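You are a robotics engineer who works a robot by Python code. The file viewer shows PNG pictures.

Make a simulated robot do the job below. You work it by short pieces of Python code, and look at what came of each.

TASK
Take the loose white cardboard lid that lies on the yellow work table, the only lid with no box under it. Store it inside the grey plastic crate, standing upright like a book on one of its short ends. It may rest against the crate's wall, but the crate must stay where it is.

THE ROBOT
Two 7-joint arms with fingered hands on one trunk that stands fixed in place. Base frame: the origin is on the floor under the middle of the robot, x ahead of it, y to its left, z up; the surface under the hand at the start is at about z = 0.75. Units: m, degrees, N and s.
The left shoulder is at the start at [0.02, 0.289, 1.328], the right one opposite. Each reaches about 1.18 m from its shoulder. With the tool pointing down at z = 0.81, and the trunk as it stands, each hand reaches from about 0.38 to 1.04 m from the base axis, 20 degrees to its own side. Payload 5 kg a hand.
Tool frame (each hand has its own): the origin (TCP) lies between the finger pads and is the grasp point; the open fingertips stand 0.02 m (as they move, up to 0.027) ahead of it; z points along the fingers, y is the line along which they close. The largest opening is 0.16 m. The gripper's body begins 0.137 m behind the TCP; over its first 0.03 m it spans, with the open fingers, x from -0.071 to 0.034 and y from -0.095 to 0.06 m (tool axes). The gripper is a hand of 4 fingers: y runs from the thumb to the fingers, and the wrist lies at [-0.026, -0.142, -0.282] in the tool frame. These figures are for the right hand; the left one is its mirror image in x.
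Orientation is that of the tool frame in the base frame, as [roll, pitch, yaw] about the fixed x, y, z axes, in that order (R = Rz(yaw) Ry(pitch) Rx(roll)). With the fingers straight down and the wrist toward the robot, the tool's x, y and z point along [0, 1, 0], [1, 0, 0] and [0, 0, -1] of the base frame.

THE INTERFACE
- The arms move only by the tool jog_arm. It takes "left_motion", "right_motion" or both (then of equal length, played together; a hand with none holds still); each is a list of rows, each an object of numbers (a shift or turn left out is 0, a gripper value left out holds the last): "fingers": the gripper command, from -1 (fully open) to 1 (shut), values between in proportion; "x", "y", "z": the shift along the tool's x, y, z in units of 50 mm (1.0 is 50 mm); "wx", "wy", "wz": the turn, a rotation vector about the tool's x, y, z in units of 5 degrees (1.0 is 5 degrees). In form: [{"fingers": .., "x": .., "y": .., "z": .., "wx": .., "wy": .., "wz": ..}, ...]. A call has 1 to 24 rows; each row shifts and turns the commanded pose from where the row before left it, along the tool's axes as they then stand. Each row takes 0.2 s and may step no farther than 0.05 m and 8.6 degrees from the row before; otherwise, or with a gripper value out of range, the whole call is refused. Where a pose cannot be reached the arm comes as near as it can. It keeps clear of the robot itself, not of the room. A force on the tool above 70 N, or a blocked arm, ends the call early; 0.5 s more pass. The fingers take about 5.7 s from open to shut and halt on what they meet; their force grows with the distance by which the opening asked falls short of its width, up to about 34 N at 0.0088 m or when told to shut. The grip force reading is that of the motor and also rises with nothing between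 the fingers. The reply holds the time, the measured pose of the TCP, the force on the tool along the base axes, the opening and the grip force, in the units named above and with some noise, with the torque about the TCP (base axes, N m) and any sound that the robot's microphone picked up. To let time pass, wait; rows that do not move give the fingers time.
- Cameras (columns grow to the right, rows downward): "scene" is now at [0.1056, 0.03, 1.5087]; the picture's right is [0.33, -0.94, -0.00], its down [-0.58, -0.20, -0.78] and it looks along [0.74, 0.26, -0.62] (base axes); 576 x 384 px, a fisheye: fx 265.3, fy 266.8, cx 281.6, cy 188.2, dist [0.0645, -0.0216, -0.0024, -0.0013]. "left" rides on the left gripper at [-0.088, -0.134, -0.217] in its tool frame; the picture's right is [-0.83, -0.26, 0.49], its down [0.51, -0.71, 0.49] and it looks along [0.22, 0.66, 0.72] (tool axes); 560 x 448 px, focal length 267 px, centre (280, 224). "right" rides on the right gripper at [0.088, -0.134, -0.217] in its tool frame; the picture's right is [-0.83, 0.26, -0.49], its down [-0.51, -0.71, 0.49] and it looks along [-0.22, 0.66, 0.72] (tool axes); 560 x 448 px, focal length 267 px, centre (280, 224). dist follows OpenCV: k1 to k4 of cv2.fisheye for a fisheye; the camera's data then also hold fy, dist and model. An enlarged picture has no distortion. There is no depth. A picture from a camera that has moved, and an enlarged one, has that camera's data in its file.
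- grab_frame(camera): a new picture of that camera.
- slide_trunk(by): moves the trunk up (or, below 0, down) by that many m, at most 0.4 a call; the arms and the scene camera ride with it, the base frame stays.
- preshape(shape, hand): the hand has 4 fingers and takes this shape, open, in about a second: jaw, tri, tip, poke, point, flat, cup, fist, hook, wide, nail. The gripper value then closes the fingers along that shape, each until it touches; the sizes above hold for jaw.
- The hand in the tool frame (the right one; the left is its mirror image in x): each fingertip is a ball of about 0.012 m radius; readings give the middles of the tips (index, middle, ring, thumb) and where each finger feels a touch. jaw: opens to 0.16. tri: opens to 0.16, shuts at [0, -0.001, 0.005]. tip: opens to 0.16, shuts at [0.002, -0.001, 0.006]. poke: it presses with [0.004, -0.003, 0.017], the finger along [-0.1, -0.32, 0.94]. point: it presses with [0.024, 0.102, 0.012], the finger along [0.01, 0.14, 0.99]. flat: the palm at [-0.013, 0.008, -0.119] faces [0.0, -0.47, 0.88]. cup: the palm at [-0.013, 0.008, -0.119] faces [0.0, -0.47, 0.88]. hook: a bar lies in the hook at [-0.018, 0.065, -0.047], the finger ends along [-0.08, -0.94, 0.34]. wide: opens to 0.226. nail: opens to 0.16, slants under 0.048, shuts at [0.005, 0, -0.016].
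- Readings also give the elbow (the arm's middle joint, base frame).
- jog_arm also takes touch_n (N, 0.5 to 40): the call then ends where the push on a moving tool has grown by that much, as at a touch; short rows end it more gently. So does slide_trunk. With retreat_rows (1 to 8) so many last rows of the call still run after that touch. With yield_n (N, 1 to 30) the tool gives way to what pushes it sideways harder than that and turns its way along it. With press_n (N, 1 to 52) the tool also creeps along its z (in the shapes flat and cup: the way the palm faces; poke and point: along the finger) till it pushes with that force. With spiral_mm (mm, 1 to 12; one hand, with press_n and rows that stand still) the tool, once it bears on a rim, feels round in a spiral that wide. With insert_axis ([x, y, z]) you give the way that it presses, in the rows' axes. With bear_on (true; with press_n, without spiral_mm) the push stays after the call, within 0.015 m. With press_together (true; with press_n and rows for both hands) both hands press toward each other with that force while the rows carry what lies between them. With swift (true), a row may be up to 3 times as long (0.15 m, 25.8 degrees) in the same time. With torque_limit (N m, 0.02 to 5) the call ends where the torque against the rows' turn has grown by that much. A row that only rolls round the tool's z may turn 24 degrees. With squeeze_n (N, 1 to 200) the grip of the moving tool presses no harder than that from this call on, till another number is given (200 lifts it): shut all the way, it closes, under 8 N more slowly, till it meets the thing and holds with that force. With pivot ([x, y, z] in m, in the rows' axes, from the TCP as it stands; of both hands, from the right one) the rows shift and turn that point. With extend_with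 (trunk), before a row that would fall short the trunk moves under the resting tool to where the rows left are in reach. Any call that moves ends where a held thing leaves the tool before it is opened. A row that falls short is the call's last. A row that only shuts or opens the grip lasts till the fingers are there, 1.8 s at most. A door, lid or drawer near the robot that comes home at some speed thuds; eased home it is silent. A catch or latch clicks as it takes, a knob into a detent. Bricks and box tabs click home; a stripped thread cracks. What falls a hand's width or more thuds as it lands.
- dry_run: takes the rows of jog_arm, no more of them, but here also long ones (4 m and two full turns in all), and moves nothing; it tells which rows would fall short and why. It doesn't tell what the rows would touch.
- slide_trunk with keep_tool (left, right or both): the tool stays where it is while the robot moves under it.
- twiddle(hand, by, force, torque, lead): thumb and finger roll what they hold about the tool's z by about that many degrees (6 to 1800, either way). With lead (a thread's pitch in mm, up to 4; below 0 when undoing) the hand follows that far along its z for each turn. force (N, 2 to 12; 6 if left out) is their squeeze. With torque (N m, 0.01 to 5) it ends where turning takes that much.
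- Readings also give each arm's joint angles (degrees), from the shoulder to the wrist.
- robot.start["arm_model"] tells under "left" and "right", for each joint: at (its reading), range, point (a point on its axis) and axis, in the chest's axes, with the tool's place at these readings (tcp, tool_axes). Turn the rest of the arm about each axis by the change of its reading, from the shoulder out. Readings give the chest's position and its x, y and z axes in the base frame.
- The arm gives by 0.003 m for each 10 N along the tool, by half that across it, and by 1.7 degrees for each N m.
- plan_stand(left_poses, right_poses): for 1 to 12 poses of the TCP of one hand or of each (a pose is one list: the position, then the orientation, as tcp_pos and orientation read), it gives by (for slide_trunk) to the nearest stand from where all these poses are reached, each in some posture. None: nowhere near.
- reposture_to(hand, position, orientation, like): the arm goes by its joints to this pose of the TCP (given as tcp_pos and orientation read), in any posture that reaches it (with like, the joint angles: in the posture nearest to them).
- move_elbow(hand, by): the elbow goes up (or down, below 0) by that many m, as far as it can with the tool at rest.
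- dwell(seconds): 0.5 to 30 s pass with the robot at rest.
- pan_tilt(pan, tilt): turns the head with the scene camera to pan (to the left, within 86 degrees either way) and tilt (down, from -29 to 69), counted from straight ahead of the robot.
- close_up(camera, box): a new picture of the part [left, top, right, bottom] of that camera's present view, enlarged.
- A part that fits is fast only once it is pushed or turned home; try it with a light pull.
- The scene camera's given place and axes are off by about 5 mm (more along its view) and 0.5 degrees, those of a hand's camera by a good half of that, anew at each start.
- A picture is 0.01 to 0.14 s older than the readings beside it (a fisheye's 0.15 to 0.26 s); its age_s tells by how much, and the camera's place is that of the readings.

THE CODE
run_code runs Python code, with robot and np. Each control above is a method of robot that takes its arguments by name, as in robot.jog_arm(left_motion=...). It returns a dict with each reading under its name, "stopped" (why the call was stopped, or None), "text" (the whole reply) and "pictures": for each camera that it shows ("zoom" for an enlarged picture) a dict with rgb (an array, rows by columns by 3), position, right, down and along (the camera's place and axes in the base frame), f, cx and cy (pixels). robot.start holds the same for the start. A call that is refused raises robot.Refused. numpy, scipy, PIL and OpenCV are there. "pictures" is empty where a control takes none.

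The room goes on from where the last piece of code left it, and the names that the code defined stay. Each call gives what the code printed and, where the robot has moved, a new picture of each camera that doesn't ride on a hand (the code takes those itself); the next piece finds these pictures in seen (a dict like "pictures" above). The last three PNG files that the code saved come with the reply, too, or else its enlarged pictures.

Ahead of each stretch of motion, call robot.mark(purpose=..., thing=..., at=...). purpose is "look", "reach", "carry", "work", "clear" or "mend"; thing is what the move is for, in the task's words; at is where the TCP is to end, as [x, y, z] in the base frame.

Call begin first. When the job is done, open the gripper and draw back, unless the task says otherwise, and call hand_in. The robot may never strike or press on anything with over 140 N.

Request:
begin()

```text
The code runs in /workdir/runs/start0.
time: 0.0
left_tcp_pos: [0.6097, 0.2623, 1.0082]
left_orientation: [-179.9, 0.0, 89.9]
left_wrist_force: [0.0, 0.4, 0.0]
left_ft_torque: [0.0, 0.0, 0.0]
left_width: 0.1597
left_gripper_force: 0.1
left_shape: jaw
left_fingertips: [[-0.0116, 0.0913, 0.0047], [0.0189, 0.0927, 0.0059], [0.0479, 0.0929, -0.0008], [-0.0004, -0.0925, 0.0025]]
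left_joint angles: [145.8, 2.5, 1.5, 128.4, 6.5, 20.1, -8.0]
left_elbow: [0.3019, 0.3081, 1.6765]
right_tcp_pos: [0.7333, -0.2462, 0.9623]
right_orientation: [-179.9, -0.1, 90.0]
right_wrist_force: [-0.1, -0.2, 0.4]
right_ft_torque: [0.01, -0.04, -0.02]
right_width: 0.1596
right_gripper_force: 0.0
right_shape: jaw
right_fingertips: [[0.0115, 0.0913, 0.0051], [-0.0191, 0.0918, 0.0067], [-0.0484, 0.0928, -0.0001], [-0.0002, -0.0919, 0.0029]]
right_joint angles: [132.8, -2.5, 0.1, 107.1, -0.7, 11.6, 3.1]
right_elbow: [0.3703, -0.2684, 1.6055]
trunk travel left (down, up): [-0.33, 0.36]
chest position: [0.0106, 0.001, 1.3272]
chest axes: [[1.0, 0.0, -0.0077], [0.0, 1.0, -0.0002], [0.0077, 0.0002, 1.0]]
head pan, tilt: [19.4, 37.9]
at 0 s; pictures: scene
```

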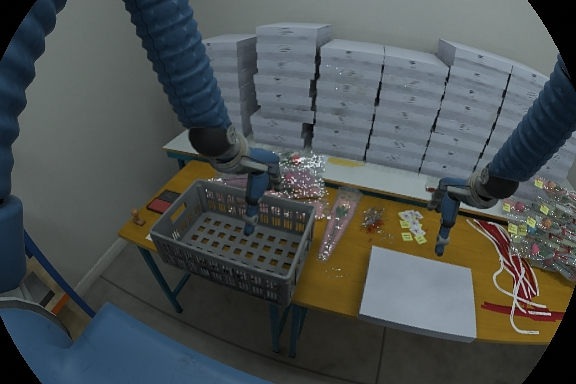

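```python
from PIL import Image
import json
print(robot.start.keys())
p=robot.start['pictures']['scene']
print({k:v for k,v in p.items() if k!='rgb'})
print(robot.start['arm_model'])
S0=p
Image.fromarray(p['rgb']).resize((1728,1152),Image.LANCZOS).save('s0.png')
L0=robot.grab_frame(camera='left')['pictures']['left']
R0=robot.grab_frame(camera='right')['pictures']['right']
for n,q in (('l0',L0),('r0',R0)):
    print({k:v for k,v in q.items() if k!='rgb'})
    Image.fromarray(q['rgb']).resize((1120,896),Image.LANCZOS).save(n+'.png')
```

```text
dict_keys(['stopped', 'text', 'time', 'left_tcp_pos', 'left_orientation', 'left_wrist_force', 'left_ft_torque', 'left_width', 'left_gripper_force', 'left_shape', 'left_fingertips', 'left_joint angles', 'left_elbow', 'right_tcp_pos', 'right_orientation', 'right_wrist_force', 'right_ft_torque', 'right_width', 'right_gripper_force', 'right_shape', 'right_fingertips', 'right_joint angles', 'right_elbow', 'trunk travel left (down, up)', 'chest position', 'chest axes', 'head pan, tilt', 'pictures', 'arm_model'])
{'position': array([0.1056, 0.03  , 1.5087]), 'right': array([ 0.3325, -0.9431, -0.0023]), 'down': array([-0.585 , -0.2043, -0.7849]), 'along': array([ 0.7398,  0.2623, -0.6196]), 'f': 265.3, 'cx': 281.6, 'cy': 188.2, 'fy': 266.8, 'dist': array([ 0.0645, -0.0216, -0.0024, -0.0013]), 'model': 'fisheye', 'age_s': 0.219}
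{'left': {'at': [145.78, 2.48, 1.55, 128.37, 6.55, 20.09, -8.02], 'range': [[-66.0, 170.0], [-23.0, 147.0], [-147.0, 147.0], [2.0, 144.0], [-164.0, 164.0], [-115.0, 115.0], [-172.0, 172.0]], 'point': [[0.0098, 0.2079, 0.0011], [0.0098, 0.2888, 0.0011], [0.0843, 0.2946, 0.1125], [0.287, 0.3071, 0.3532], [0.3606, 0.3014, 0.2383], [0.4468, 0.288, -0.0285], [0.4805, 0.288, -0.072]], 'axis': [[0.0, -1.0, -0.0002], [-0.8312, -0.0001, 0.556], [-0.5555, -0.0431, -0.8304], [-0.0016, 0.9987, -0.0507], [-0.3071, 0.0478, 0.9505], [0.1101, -0.9902, 0.0854], [-0.6131, -0.0001, 0.79]], 'slides': [False, False, False, False, False, False, False], 'tcp': [0.5932, 0.2616, -0.3084], 'tool_axes': [[0.0001, 1.0, 0.0002], [0.9999, -0.0001, 0.0142], [0.0142, 0.0002, -0.9999]]}, 'right': {'at': [132.84, -2.49, 0.11, 107.07, -0.68, 11.62, 3.15], 'range': [[-66.0, 170.0], [-23.0, 147.0], [-147.0, 147.0], [2.0, 144.0], [-164.0, 164.0], [-115.0, 115.0], [-172.0, 172.0]], 'point': [[0.0098, -0.2085, 0.001], [0.0098, -0.2894, 0.001], [0.1074, -0.2836, 0.0928], [0.3588, -0.2699, 0.282], [0.4482, -0.2699, 0.1788], [0.5722, -0.2729, -0.073], [0.606, -0.2729, -0.1165]], 'axis': [[0.0, -1.0, -0.0002], [0.6855, 0.0002, -0.728], [0.7274, 0.0433, 0.6849], [-0.0329, 0.9991, -0.0282], [0.4418, -0.0107, -0.8971], [0.0435, -0.9985, 0.0334], [0.6131, 0.0003, -0.79]], 'slides': [False, False, False, False, False, False, False], 'tcp': [0.7187, -0.2464, -0.3529], 'tool_axes': [[-0.0002, 1.0, 0.0003], [0.9999, 0.0002, 0.0143], [0.0143, 0.0003, -0.9999]]}}
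{'position': array([0.4752, 0.1734, 1.2255]), 'right': array([-0.2579, -0.834 , -0.4877]), 'down': array([-0.7083,  0.5066, -0.4916]), 'along': array([ 0.657 ,  0.2187, -0.7214]), 'f': 266.6, 'cx': 280.0, 'cy': 224.0, 'age_s': 0.019}
{'position': array([ 0.6016, -0.1576,  1.1788]), 'right': array([ 0.26  , -0.8341,  0.4865]), 'down': array([-0.7098, -0.5067, -0.4894]), 'along': array([ 0.6548, -0.2181, -0.7237]), 'f': 266.6, 'cx': 280.0, 'cy': 224.0, 'age_s': 0.028}
at 0 s; pictures: s0.png, l0.png, r0.png
```

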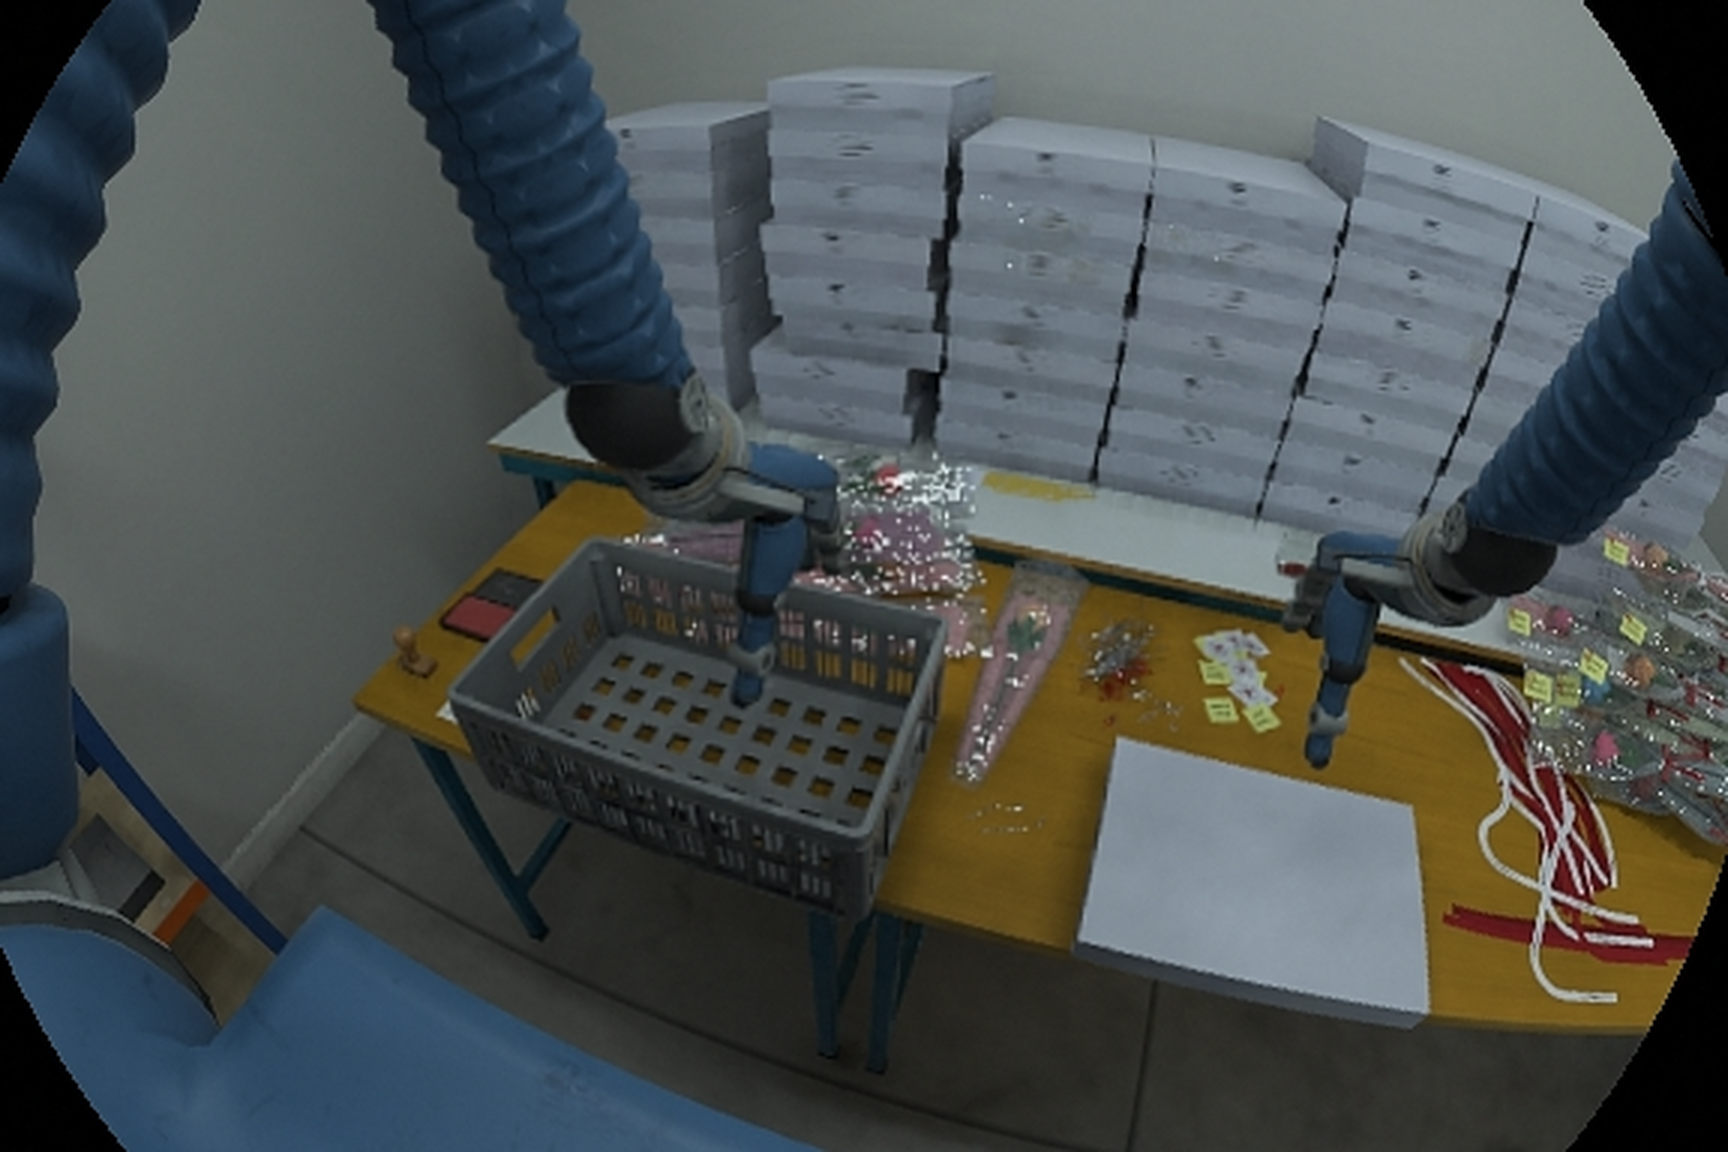

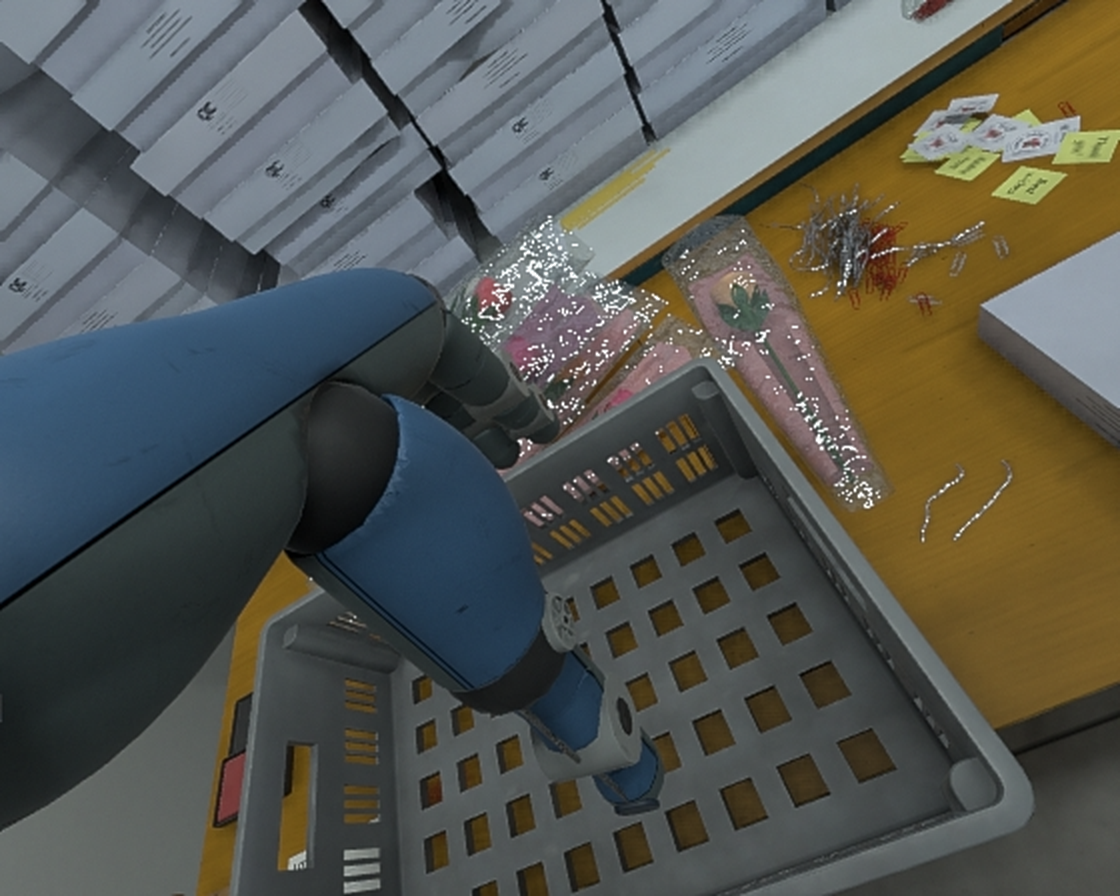

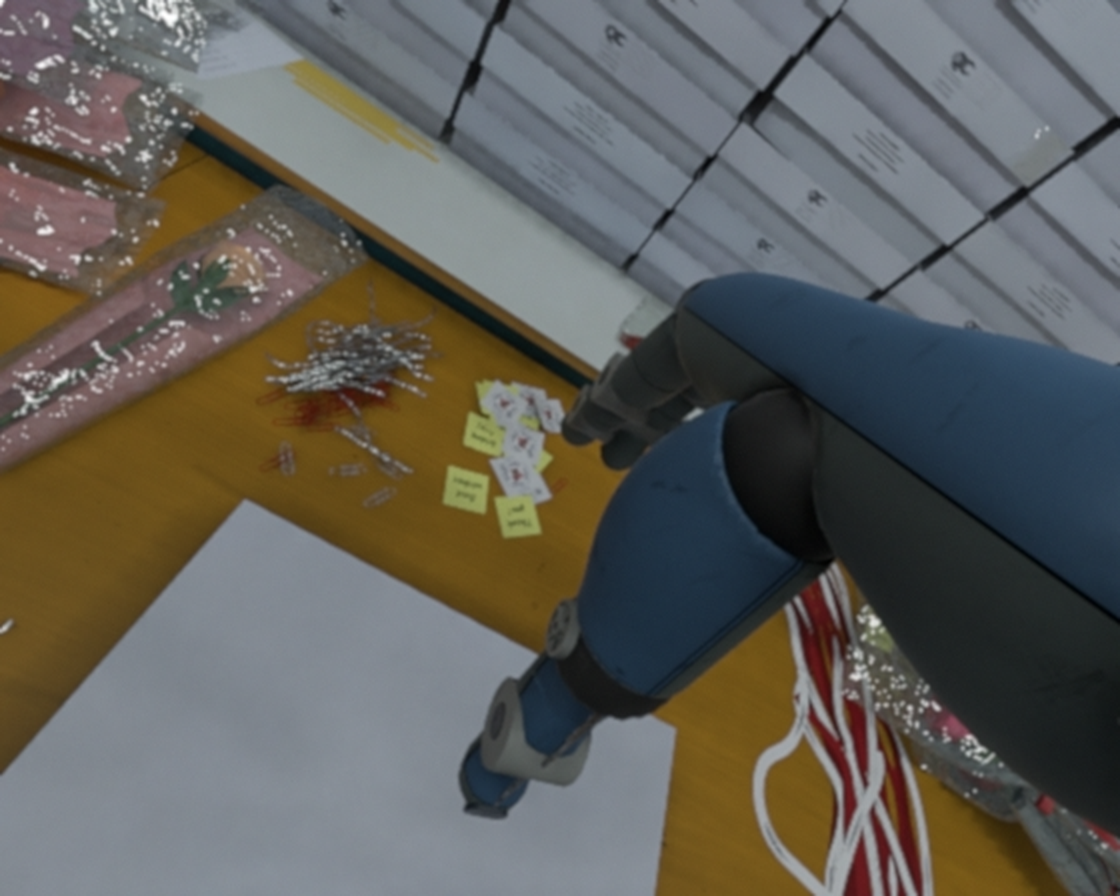

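```python
Z1=robot.close_up(camera='scene',box=[345,232,495,352])['pictures']['zoom']
Z2=robot.close_up(camera='scene',box=[135,165,330,320])['pictures']['zoom']
Z3=robot.close_up(camera='left',box=[460,100,560,240])['pictures']['zoom']
for n,q in (('z1',Z1),('z2',Z2),('z3',Z3)):
    print(q['rgb'].shape,{k:v for k,v in q.items() if k!='rgb'})
    Image.fromarray(q['rgb']).save(n+'.png')
```

```text
(576, 576, 3) {'position': array([0.1056, 0.03  , 1.5087]), 'right': array([ 0.3325, -0.9431, -0.0023]), 'down': array([-0.585 , -0.2043, -0.7849]), 'along': array([ 0.7398,  0.2623, -0.6196]), 'f': 622.0, 'cx': -152.3, 'cy': -42.2, 'age_s': 0.219}
(576, 576, 3) {'position': array([0.1056, 0.03  , 1.5087]), 'right': array([ 0.3325, -0.9431, -0.0023]), 'down': array([-0.585 , -0.2043, -0.7849]), 'along': array([ 0.7398,  0.2623, -0.6196]), 'f': 675.2, 'cx': 442.4, 'cy': 122.1, 'age_s': 0.219}
(448, 560, 3) {'position': array([0.4752, 0.1734, 1.2255]), 'right': array([-0.2579, -0.834 , -0.4877]), 'down': array([-0.7083,  0.5066, -0.4916]), 'along': array([ 0.657 ,  0.2187, -0.7214]), 'f': 853.1, 'cx': -336.0, 'cy': 396.8, 'age_s': 0.019}
at 0 s; pictures: z1.png, z2.png, z3.png
```

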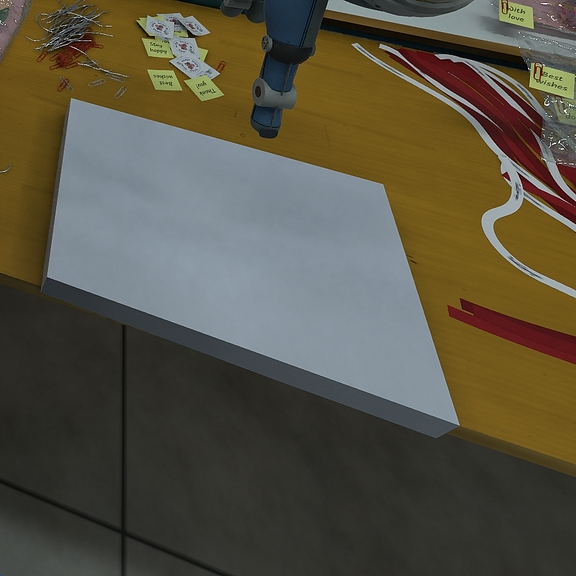

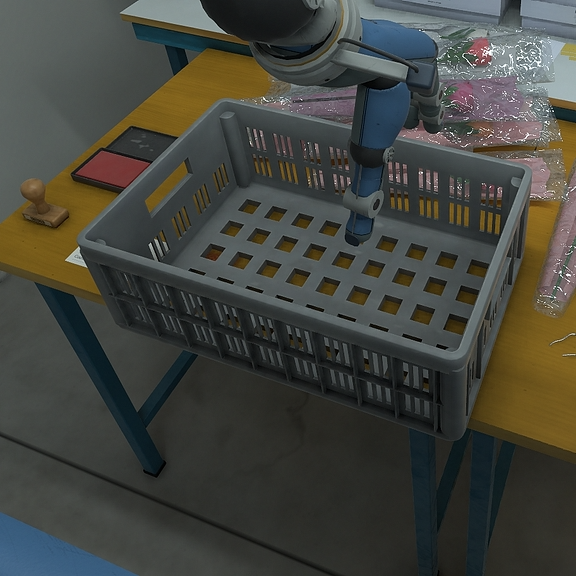

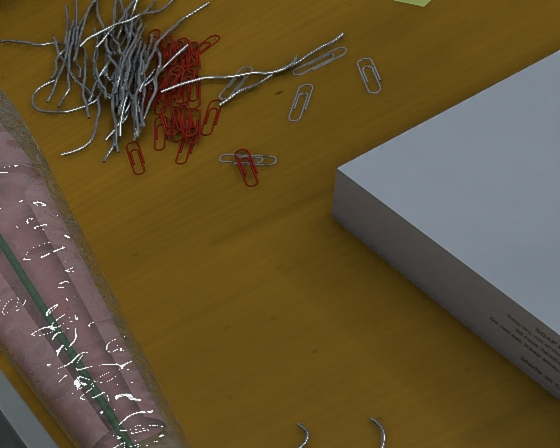

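```python
import cv2
from scipy.spatial.transform import Rotation as Rot
np.set_printoptions(precision=4,suppress=True,linewidth=160)
def ray(p,u,v):
    if p.get('model')=='fisheye':
        K=np.array([[p['f'],0,p['cx']],[0,p['fy'],p['cy']],[0,0,1]])
        x,y=cv2.fisheye.undistortPoints(np.array([[[u,v]]],float),K,np.array(p['dist']))[0,0]
    else:
        x=(u-p['cx'])/p['f'];y=(v-p['cy'])/p['f']
    d=np.array(p['along'])+x*np.array(p['right'])+y*np.array(p['down'])
    return np.array(p['position']),d/np.linalg.norm(d)
def onz(p,u,v,z):
    o,d=ray(p,u,v);return o+d*(z-o[2])/d[2]
def tri(*obs):
    A=np.zeros((3,3));b=np.zeros(3);rs=[ray(*o) for o in obs]
    for o,d in rs:
        M=np.eye(3)-np.outer(d,d);A+=M;b+=M@o
    X=np.linalg.solve(A,b)
    return X,[round(float(np.linalg.norm(np.cross(X-o,d))),4) for o,d in rs]
def proj(p,X):
    X=np.atleast_2d(X)-np.array(p['position'])
    c=np.stack([X@p['right'],X@p['down'],X@p['along']],1)
    if p.get('model')=='fisheye':
        K=np.array([[p['f'],0,p['cx']],[0,p['fy'],p['cy']],[0,0,1]])
        return cv2.fisheye.projectPoints(c[None],np.zeros(3),np.zeros(3),K,np.array(p['dist']))[0][0]
    return np.stack([p['cx']+p['f']*c[:,0]/c[:,2],p['cy']+p['f']*c[:,1]/c[:,2]],1)
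print('far-left top',tri((Z1,71,99),(Z3,337,168),(R0,122.5,249.5)))
print('far-right top',tri((Z1,383.5,185),(R0,338,364.5)))
for z in (0.75,): print('far-left bottom',onz(Z3,333,214,z))
for z in (0.78,0.785,0.79):
    c=[onz(Z1,*uv,z) for uv in ((71,99),(383.5,185),(459,425),(47.5,277))]
    print(z,np.array(c),[np.linalg.norm(c[i]-c[(i+1)%4]) for i in range(4)])
print('bottom',onz(Z1,41,290,.75),onz(Z1,436,438,.75))
print('table edge',onz(Z1,0,274,.75),onz(Z1,575,466,.75),onz(Z1,470,428,.75),onz(Z2,575,450,.75),onz(Z2,10,263,.75))
print('crate', tri((Z2,530,167),(L0,352,180)), tri((Z2,462,365),(L0,513,406)), tri((Z2,222,100),(L0,133,311)))
q=[robot.close_up(camera='scene',box=b)['pictures']['zoom'] for b in ([345,295,395,335],[450,315,500,355],[265,255,325,315])]
ZA,ZB,ZC=q
for n,k in zip('abc',q): Image.fromarray(k['rgb']).resize((1152,1152),Image.LANCZOS).save('z'+n+'.png')
```

```text
far-left top (array([ 0.7561, -0.0781,  0.7977]), [0.0032, 0.0014, 0.0023])
far-right top (array([ 0.758 , -0.4688,  0.7764]), [0.004, 0.004])
far-left bottom [ 0.764  -0.0856  0.75  ]
0.78 [[ 0.7684 -0.0819  0.78  ]
 [ 0.7575 -0.4712  0.78  ]
 [ 0.4829 -0.4621  0.78  ]
 [ 0.4948 -0.0736  0.78  ]] [np.float64(0.3894411547861356), np.float64(0.27477434372146897), np.float64(0.388629638462879), np.float64(0.2737576884383492)]
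0.785 [[ 0.7638 -0.0811  0.785 ]
 [ 0.753  -0.4678  0.785 ]
 [ 0.4803 -0.4587  0.785 ]
 [ 0.4921 -0.0729  0.785 ]] [np.float64(0.3867689909684731), np.float64(0.27288897015401004), np.float64(0.3859630428922541), np.float64(0.27187929068592476)]
0.79 [[ 0.7593 -0.0804  0.79  ]
 [ 0.7485 -0.4643  0.79  ]
 [ 0.4777 -0.4553  0.79  ]
 [ 0.4894 -0.0722  0.79  ]] [np.float64(0.38409682715081056), np.float64(0.27100359658655104), np.float64(0.3832964473216291), np.float64(0.27000089293350016)]
bottom [ 0.4929 -0.0721  0.75  ] [ 0.478  -0.4566  0.75  ]
table edge [ 0.4955 -0.024   0.75  ] [ 0.4963 -0.5749  0.75  ] [ 0.4991 -0.4917  0.75  ] [0.5004 0.0132 0.75  ] [0.4984 0.8292 0.75  ]
crate (array([0.7445, 0.1388, 0.931 ]), [0.0005, 0.0005]) (array([0.4643, 0.1379, 0.9081]), [0.0004, 0.0004]) (array([0.7818, 0.6295, 0.8933]), [0.001, 0.001])
at 0 s; pictures: za.png, zb.png, zc.png
```

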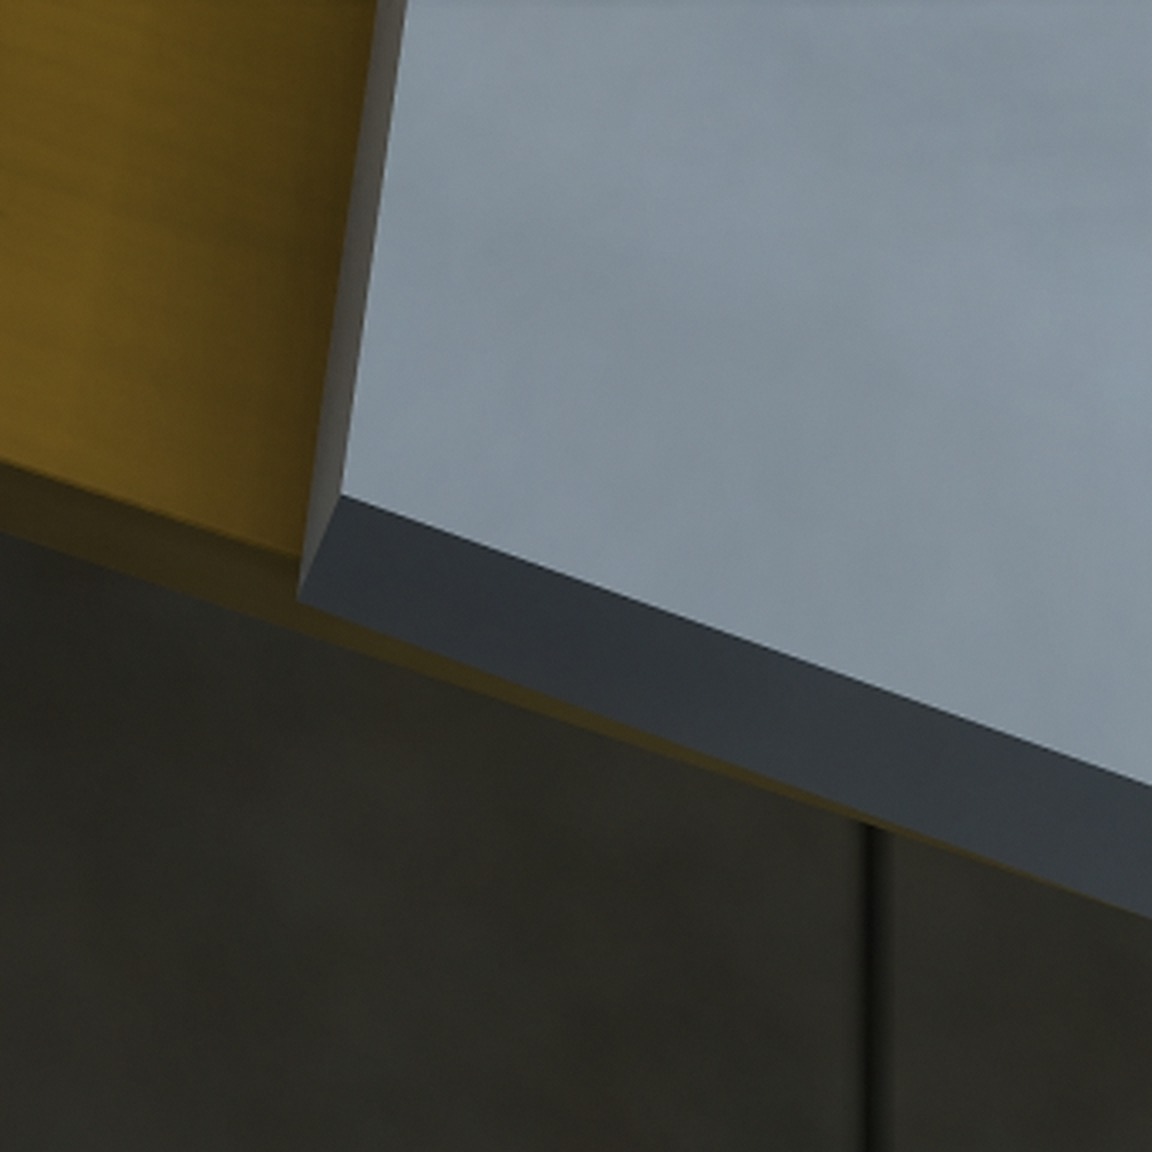

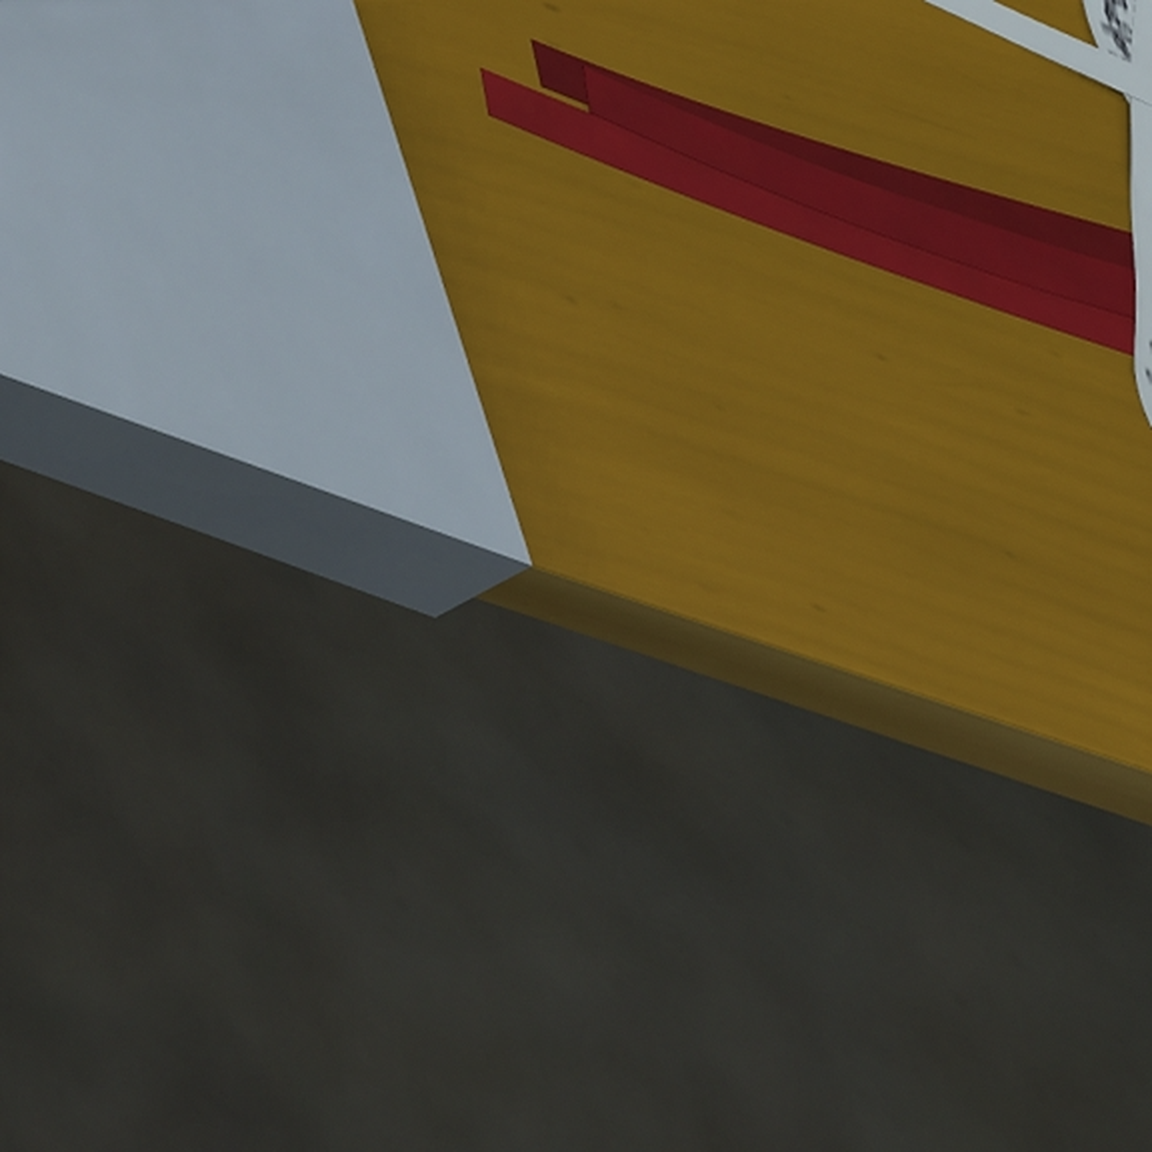

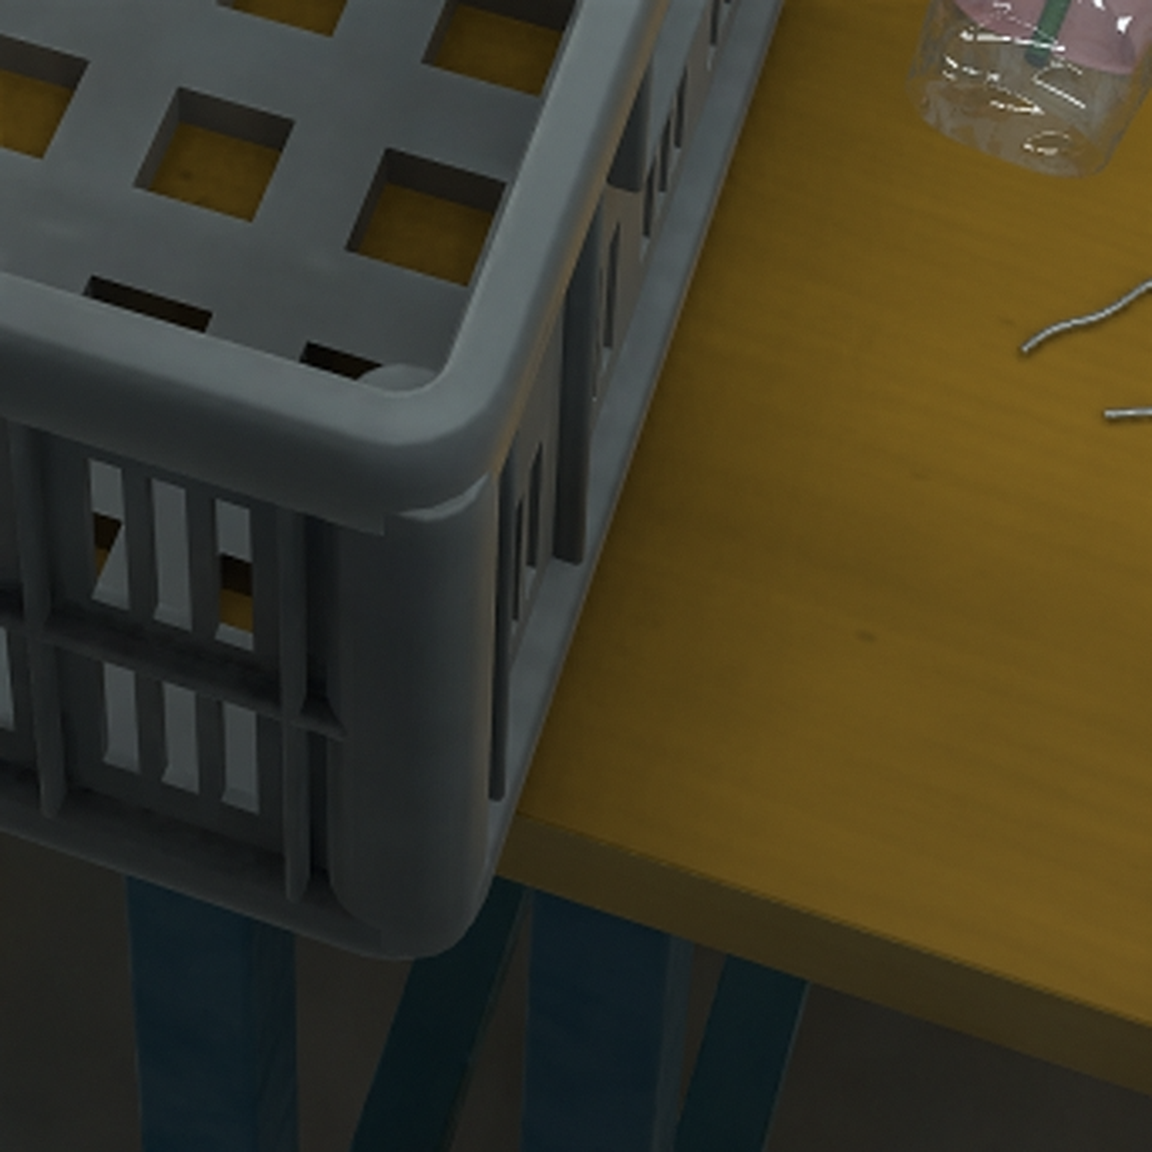

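```python
H1=robot.close_up(camera='scene',box=[415,165,515,265])['pictures']['zoom']
H2=robot.close_up(camera='scene',box=[195,135,300,240])['pictures']['zoom']
H3=robot.close_up(camera='right',box=[190,120,480,420])['pictures']['zoom']
def sv(q,n,s=2,g=0.7):
    a=(255*(q['rgb']/255.)**g).astype(np.uint8)
    Image.fromarray(a).resize((int(a.shape[1]*s),int(a.shape[0]*s)),Image.LANCZOS).save(n+'.png')
sv(H1,'h1');sv(H2,'h2');sv(H3,'h3')
```

```text
at 0 s; pictures: h1.png, h2.png, h3.png
```

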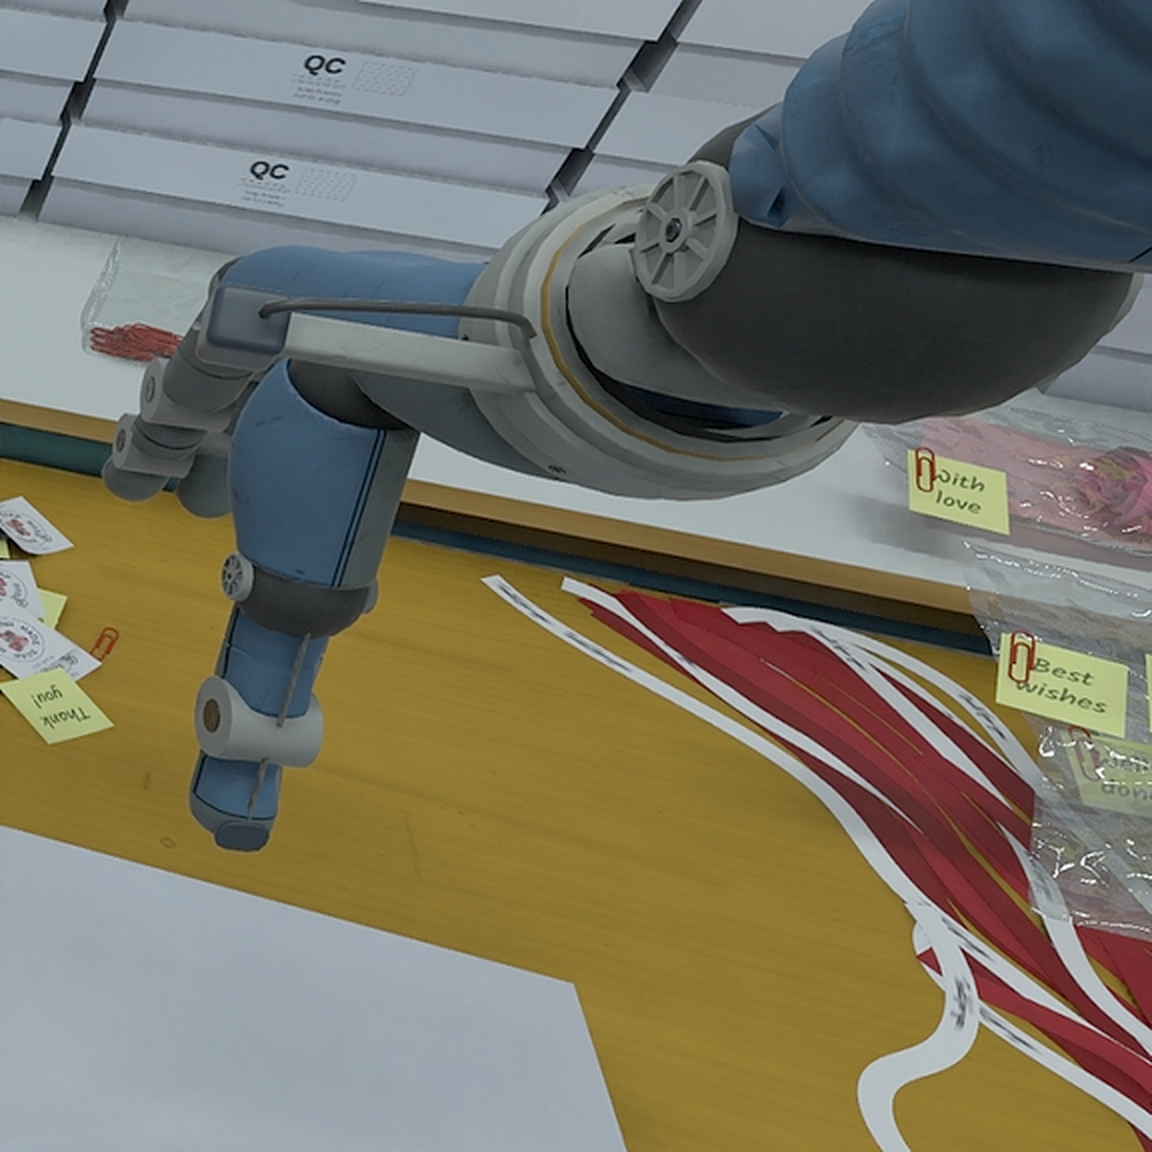

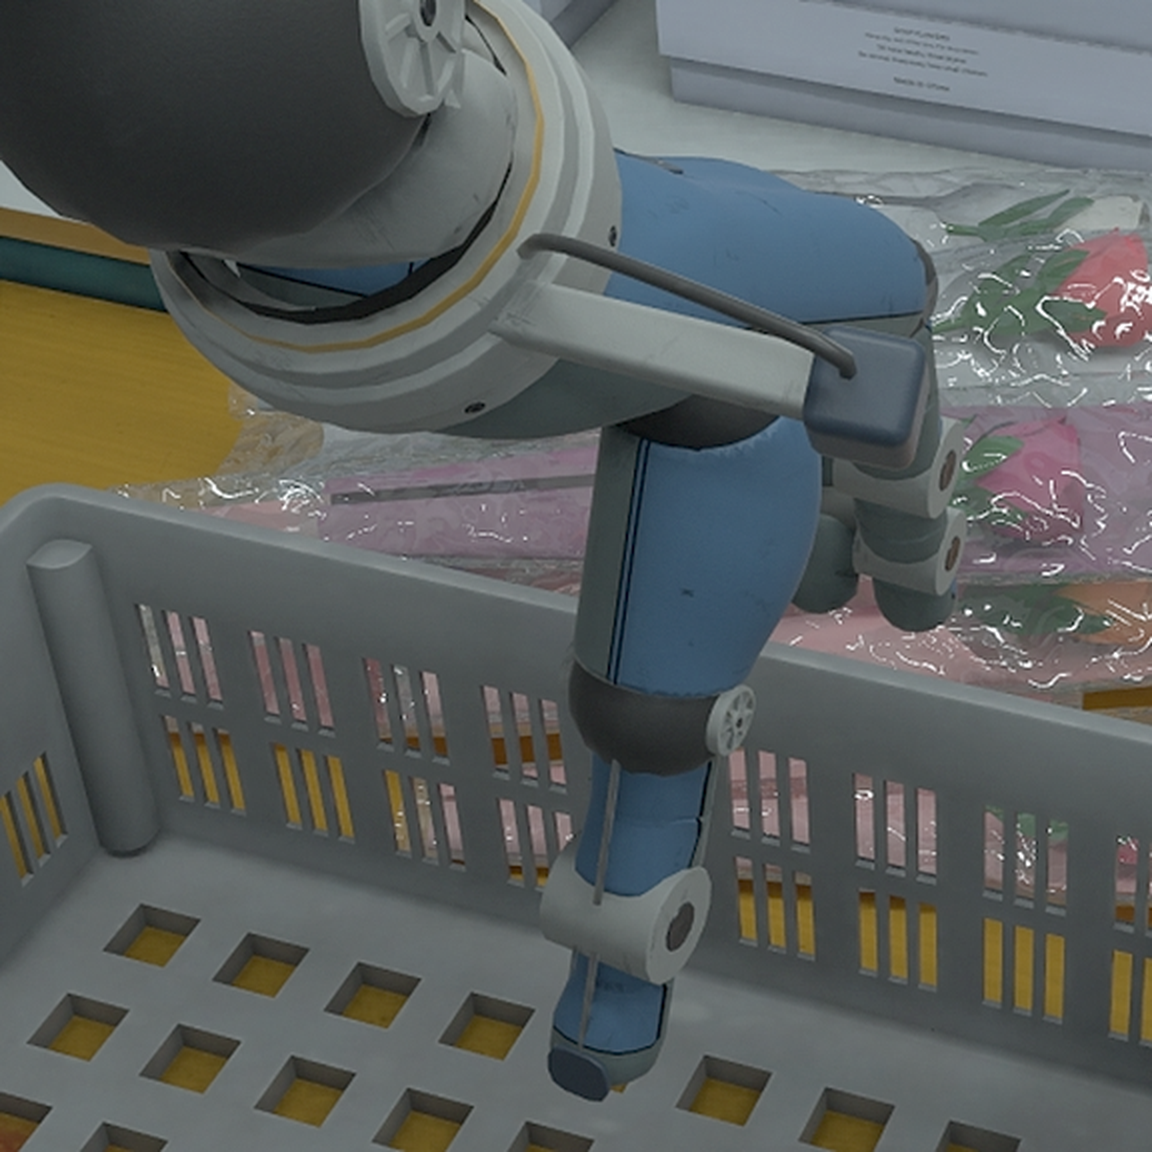

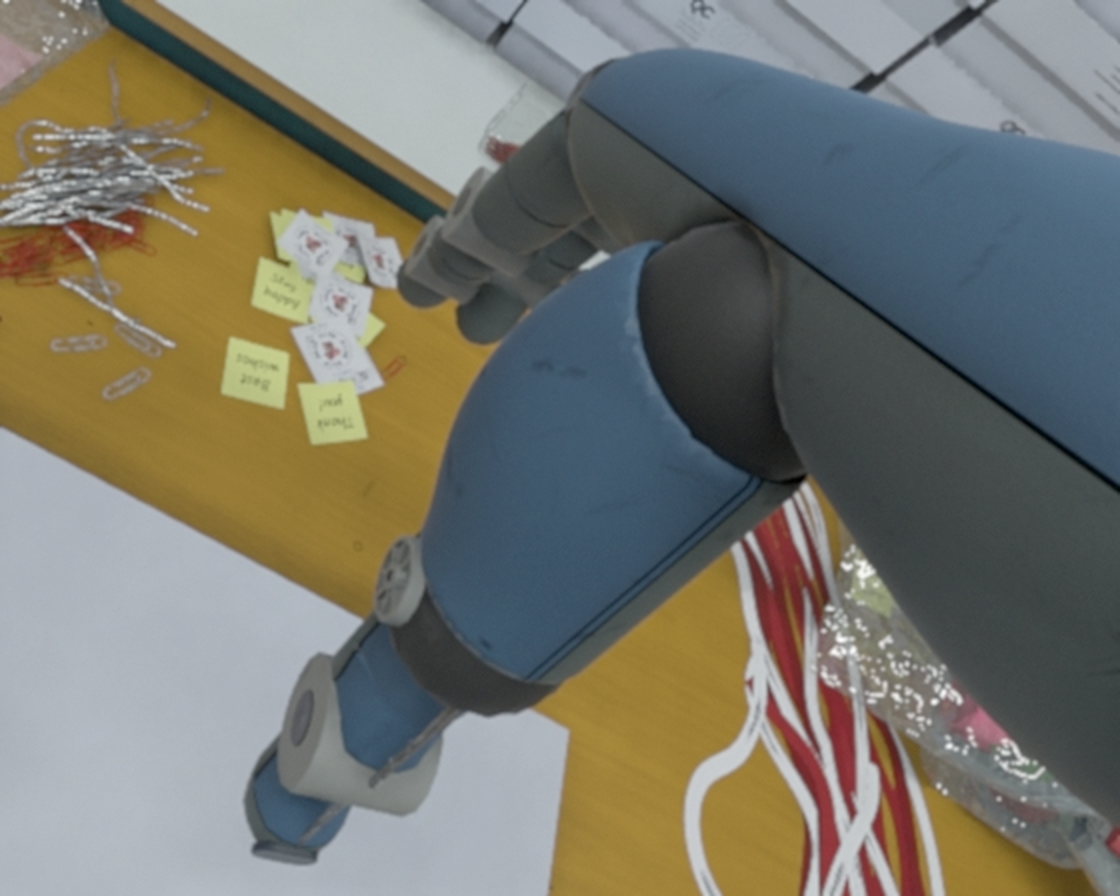

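```python
st=robot.start
def pose(r,h): return np.array(r[h+'_tcp_pos']),Rot.from_euler('xyz',r[h+'_orientation'],degrees=True).as_matrix()
pR,RR=pose(st,'right');pL,RL=pose(st,'left')
def tt(X,p,R): return R.T@(X[0]-p),X[1]
print('R thumb IP',tt(tri((H1,211/2,714/2),(H3,303/2,717/2)),pR,RR))
print('R thumb MCP',tt(tri((H1,232/2,576/2),(H3,394/2,577/2)),pR,RR))
print('R thumb nail',tt(tri((H1,241/2,837/2),(H3,285/2,853/2)),pR,RR))
print('R idx PIP',tt(tri((H1,150/2,388/2),(H3,466/2,195/2)),pR,RR))
print('L thumb IP',tt(tri((H2,680/2,926/2),(L0,626/2,714/2)),pL,RL))
print('L thumb MCP',tt(tri((H2,738/2,720/2),(L0,563/2,617/2)),pL,RL))
def onx(q,u,v,p,R,x):
    o,d=ray(q,u,v);o=R.T@(o-p);d=R.T@d;return o+d*(x-o[0])/d[0]
for n,uv,x in (('PIP',(466,195),.024),('DIP',(425,240),.023),('MCP',(590,85),.028),('tip',(422,282),.011),('thumb base',(725,345),0.0)):
    print(n,onx(H3,uv[0]/2,uv[1]/2,pR,RR,x))
for n,uv,x in (('PIP',(150,388),.024),('DIP',(120,442),.023),('tip',(135,470),.011)):
    print(n,onx(H1,uv[0]/2,uv[1]/2,pR,RR,x))
for n,uv,x in (('PIP',(947,470),-.024),('DIP',(953,553),-.023),('tip',(915,592),-.011)):
    print(n,onx(H2,uv[0]/2,uv[1]/2,pL,RL,x))
# arm model
AM=st['arm_model']
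def fk(h,q,chest=None):
    m=AM[h];C=np.array(st['chest axes']).T;c=np.array(st['chest position']) if chest is None else np.array(chest)
    R=np.eye(3);t=np.zeros(3);pts=[]
    for i in range(7):
        a=np.array(m['axis'][i]);a/=np.linalg.norm(a);p=np.array(m['point'][i])
        pts.append(c+C@(R@p+t))
        Ri=Rot.from_rotvec(a*np.radians(q[i]-m['at'][i])).as_matrix()
        t=t+R@(p-Ri@p);R=R@Ri
    return c+C@(R@np.array(m['tcp'])+t),C@R@np.array(m['tool_axes']).T,np.array(pts)
print(fk('right',st['right_joint angles']))
# crate
for z in (0.90,0.91,0.92):
    print(z,'scene',[onz(Z2,*uv,z)[:2] for uv in ((526,172),(457,352),(86,238),(226,104))],'left',[onz(L0,u/2,v/2,z)[:2] for u,v in ((703,372),(1000,800),(272,628))])
print('floor holes',tri((Z2,478,269),(L0,733/2,526/2)),tri((Z2,467,296),(L0,759/2,571/2)),tri((Z2,456,325),(L0,789/2,623/2)),tri((Z2,214,253),(L0,432/2,790/2)))
```

```text
R thumb IP (array([ 0.0175, -0.0853, -0.0327]), [0.0034, 0.0034])
R thumb MCP (array([ 0.0281, -0.0703, -0.0852]), [0.0035, 0.0035])
R thumb nail (array([-0.003 , -0.1054,  0.0048]), [0.0035, 0.0035])
R idx PIP (array([ 0.0473,  0.0124, -0.1021]), [0.0016, 0.0016])
L thumb IP (array([-0.0182, -0.0849, -0.0286]), [0.0031, 0.0031])
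L thumb MCP (array([-0.0283, -0.068 , -0.0815]), [0.0027, 0.0027])
PIP [ 0.024   0.0998 -0.0358]
DIP [ 0.023   0.1025 -0.0033]
MCP [ 0.028   0.0692 -0.1146]
tip [0.011  0.1034 0.0188]
thumb base [ 0.     -0.0208 -0.1339]
PIP [ 0.024   0.0734 -0.0583]
DIP [ 0.023   0.0788 -0.0237]
tip [ 0.011   0.0829 -0.0073]
PIP [-0.024   0.0769 -0.0527]
DIP [-0.023   0.0844 -0.0186]
tip [-0.011   0.0856 -0.0006]
(array([ 0.7259, -0.2456,  0.9681]), array([[-0.0012,  1.    ,  0.005 ],
       [ 1.    ,  0.0012, -0.0009],
       [-0.0009,  0.005 , -1.    ]]), array([[ 0.0204, -0.2075,  1.3282],
       [ 0.0204, -0.2884,  1.3282],
       [ 0.1188, -0.2826,  1.4192],
       [ 0.3718, -0.2688,  1.6062],
       [ 0.4602, -0.2688,  1.5022],
       [ 0.582 , -0.2719,  1.2493],
       [ 0.6154, -0.272 ,  1.2055]]))
0.9 scene [array([0.768 , 0.1471]), array([0.4816, 0.1483]), array([0.4805, 0.616 ]), array([0.7663, 0.6104])] left [array([0.7619, 0.1413]), array([0.4699, 0.143 ]), array([0.7659, 0.6117])]
0.91 scene [array([0.7572, 0.1452]), array([0.4754, 0.1463]), array([0.4744, 0.6064]), array([0.7555, 0.6009])] left [array([0.753 , 0.1423]), array([0.4701, 0.144 ]), array([0.757 , 0.5983])]
0.92 scene [array([0.7463, 0.1433]), array([0.4692, 0.1444]), array([0.4682, 0.5968]), array([0.7446, 0.5913])] left [array([0.7442, 0.1433]), array([0.4703, 0.1449]), array([0.748 , 0.5848])]
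floor holes (array([0.7016, 0.1864, 0.7633]), [0.0027, 0.0027]) (array([0.6556, 0.1872, 0.7595]), [0.0031, 0.0031]) (array([0.6084, 0.1874, 0.7571]), [0.0028, 0.0028]) (array([0.6146, 0.5657, 0.7433]), [0.0018, 0.0018])
at 0 s; pictures: none, as the robot has not moved
```

```python
from scipy.optimize import least_squares
Rdown=np.array([[0,1,0],[1,0,0],[0,0,-1.]]).T
def Rx(a):return Rot.from_euler('x',a,degrees=True).as_matrix()
def Ry(a):return Rot.from_euler('y',a,degrees=True).as_matrix()
def Rz(a):return Rot.from_euler('z',a,degrees=True).as_matrix()
def Rp(a,yaw=0): return Rz(yaw)@Ry(-a)@Rdown   # a: fingers pitched forward from straight down
def rows_of(p,R,poses,fing=None):
    out=[]
    for i,(p2,R2) in enumerate(poses):
        d=R.T@(np.array(p2)-p)/0.05;w=np.degrees(Rot.from_matrix(R.T@R2).as_rotvec())/5
        r=dict(x=float(d[0]),y=float(d[1]),z=float(d[2]),wx=float(w[0]),wy=float(w[1]),wz=float(w[2]))
        if fing is not None: r['fingers']=float(fing[i] if hasattr(fing,'__len__') else fing)
        out.append(r);p=np.array(p2);R=R2
    return out
def eul(R):return [float(x) for x in Rot.from_matrix(R).as_euler('xyz',degrees=True)]
def ik(h,p,R,q0,chest=None,w=1e-4):
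    lo,hi=np.array(AM[h]['range']).T
    q0=np.clip(q0,lo+1,hi-1)
    def f(q):
        a,B,_=fk(h,q,chest);return np.r_[a-p,0.3*Rot.from_matrix(B@R.T).as_rotvec(),w*np.radians(q-q0)]
    s=least_squares(f,q0,bounds=(lo,hi));return s.x,np.linalg.norm(s.fun[:6])
print(Rp(90))
Rfin=np.array([[0,0,1],[1,0,0],[0,1,0.]]).T
way=[([0.69,-0.254,0.80],Rp(-15)),([0.60,-0.254,0.80],Rp(-15)),([0.58,-0.25,0.87],Rp(-5)),([0.45,-0.22,0.87],Rp(25)),([0.43,-0.2,0.81],Rp(55)),([0.44,-0.197,0.79],Rp(80)),([0.455,-0.197,0.787],Rp(90)),([0.455,-0.197,0.787],Rp(100)),([0.47,-0.197,0.9],Rp(100)),([0.5,-0.15,1.15],Rz(20)@Rx(70)@Rp(90)),([0.66,0.25,1.23],Rfin),([0.75,0.26,1.02],Ry(5)@Rfin)]
r=robot.dry_run(right_motion=rows_of(pR,RR,way));print(r['text'])
rng=np.random.default_rng(0)
lo,hi=np.array(AM['right']['range']).T
for dz in (0,-0.2):
    ch=np.array(st['chest position'])+[0,0,dz]
    for k in range(10):
        q,e=ik('right',np.array([0.455,-0.197,0.787]),Rp(95),rng.uniform(lo,hi),ch)
        if e<1e-3: print(dz,q.round(0),fk('right',q,ch)[2][3])
```

```text
[[ 0.  0.  1.]
 [ 1.  0.  0.]
 [ 0.  1. -0.]]
right hand would fall short: row 4, 10, 11 (row 4: joint 4 at its end (1 is at the shoulder); short by 0.031 m and 7.0 degrees; another posture of the arm reaches the last pose; with extend_with the robot looks for a place from which the rows are in reach)
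right fingertips at the last pose, as now bent (base frame): [[0.841, 0.265, 1.024], [0.839, 0.266, 0.994], [0.838, 0.26, 0.965], [0.656, 0.263, 1.029]]
0 [  18.   30.   81.   74. -105.  115.  -49.] [ 0.142  -0.481   0.9418]
0 [  18.   30.   81.   74. -105.  115.  -49.] [ 0.1429 -0.4809  0.942 ]
0 [  18.   30.   82.   74. -106.  115.  -49.] [ 0.1407 -0.4812  0.9415]
0 [   6.   29.  103.   74. -119.  104.  -44.] [ 0.069  -0.4786  0.9249]
0 [  18.   30.   81.   74. -105.  115.  -49.] [ 0.1429 -0.4809  0.942 ]
-0.2 [161. 147. -42. 112.  46. -71. 130.] [-0.0789 -0.5127  0.7527]
-0.2 [162. 147. -42. 112.  46. -72. 130.] [-0.0767 -0.5145  0.7532]
-0.2 [  39.   43.   64.  112.   76. -115.  107.] [ 0.2283 -0.5683  0.8461]
-0.2 [  39.   43.   64.  112.   76. -115.  107.] [ 0.2283 -0.5683  0.8461]
at 0 s; pictures: scene
```

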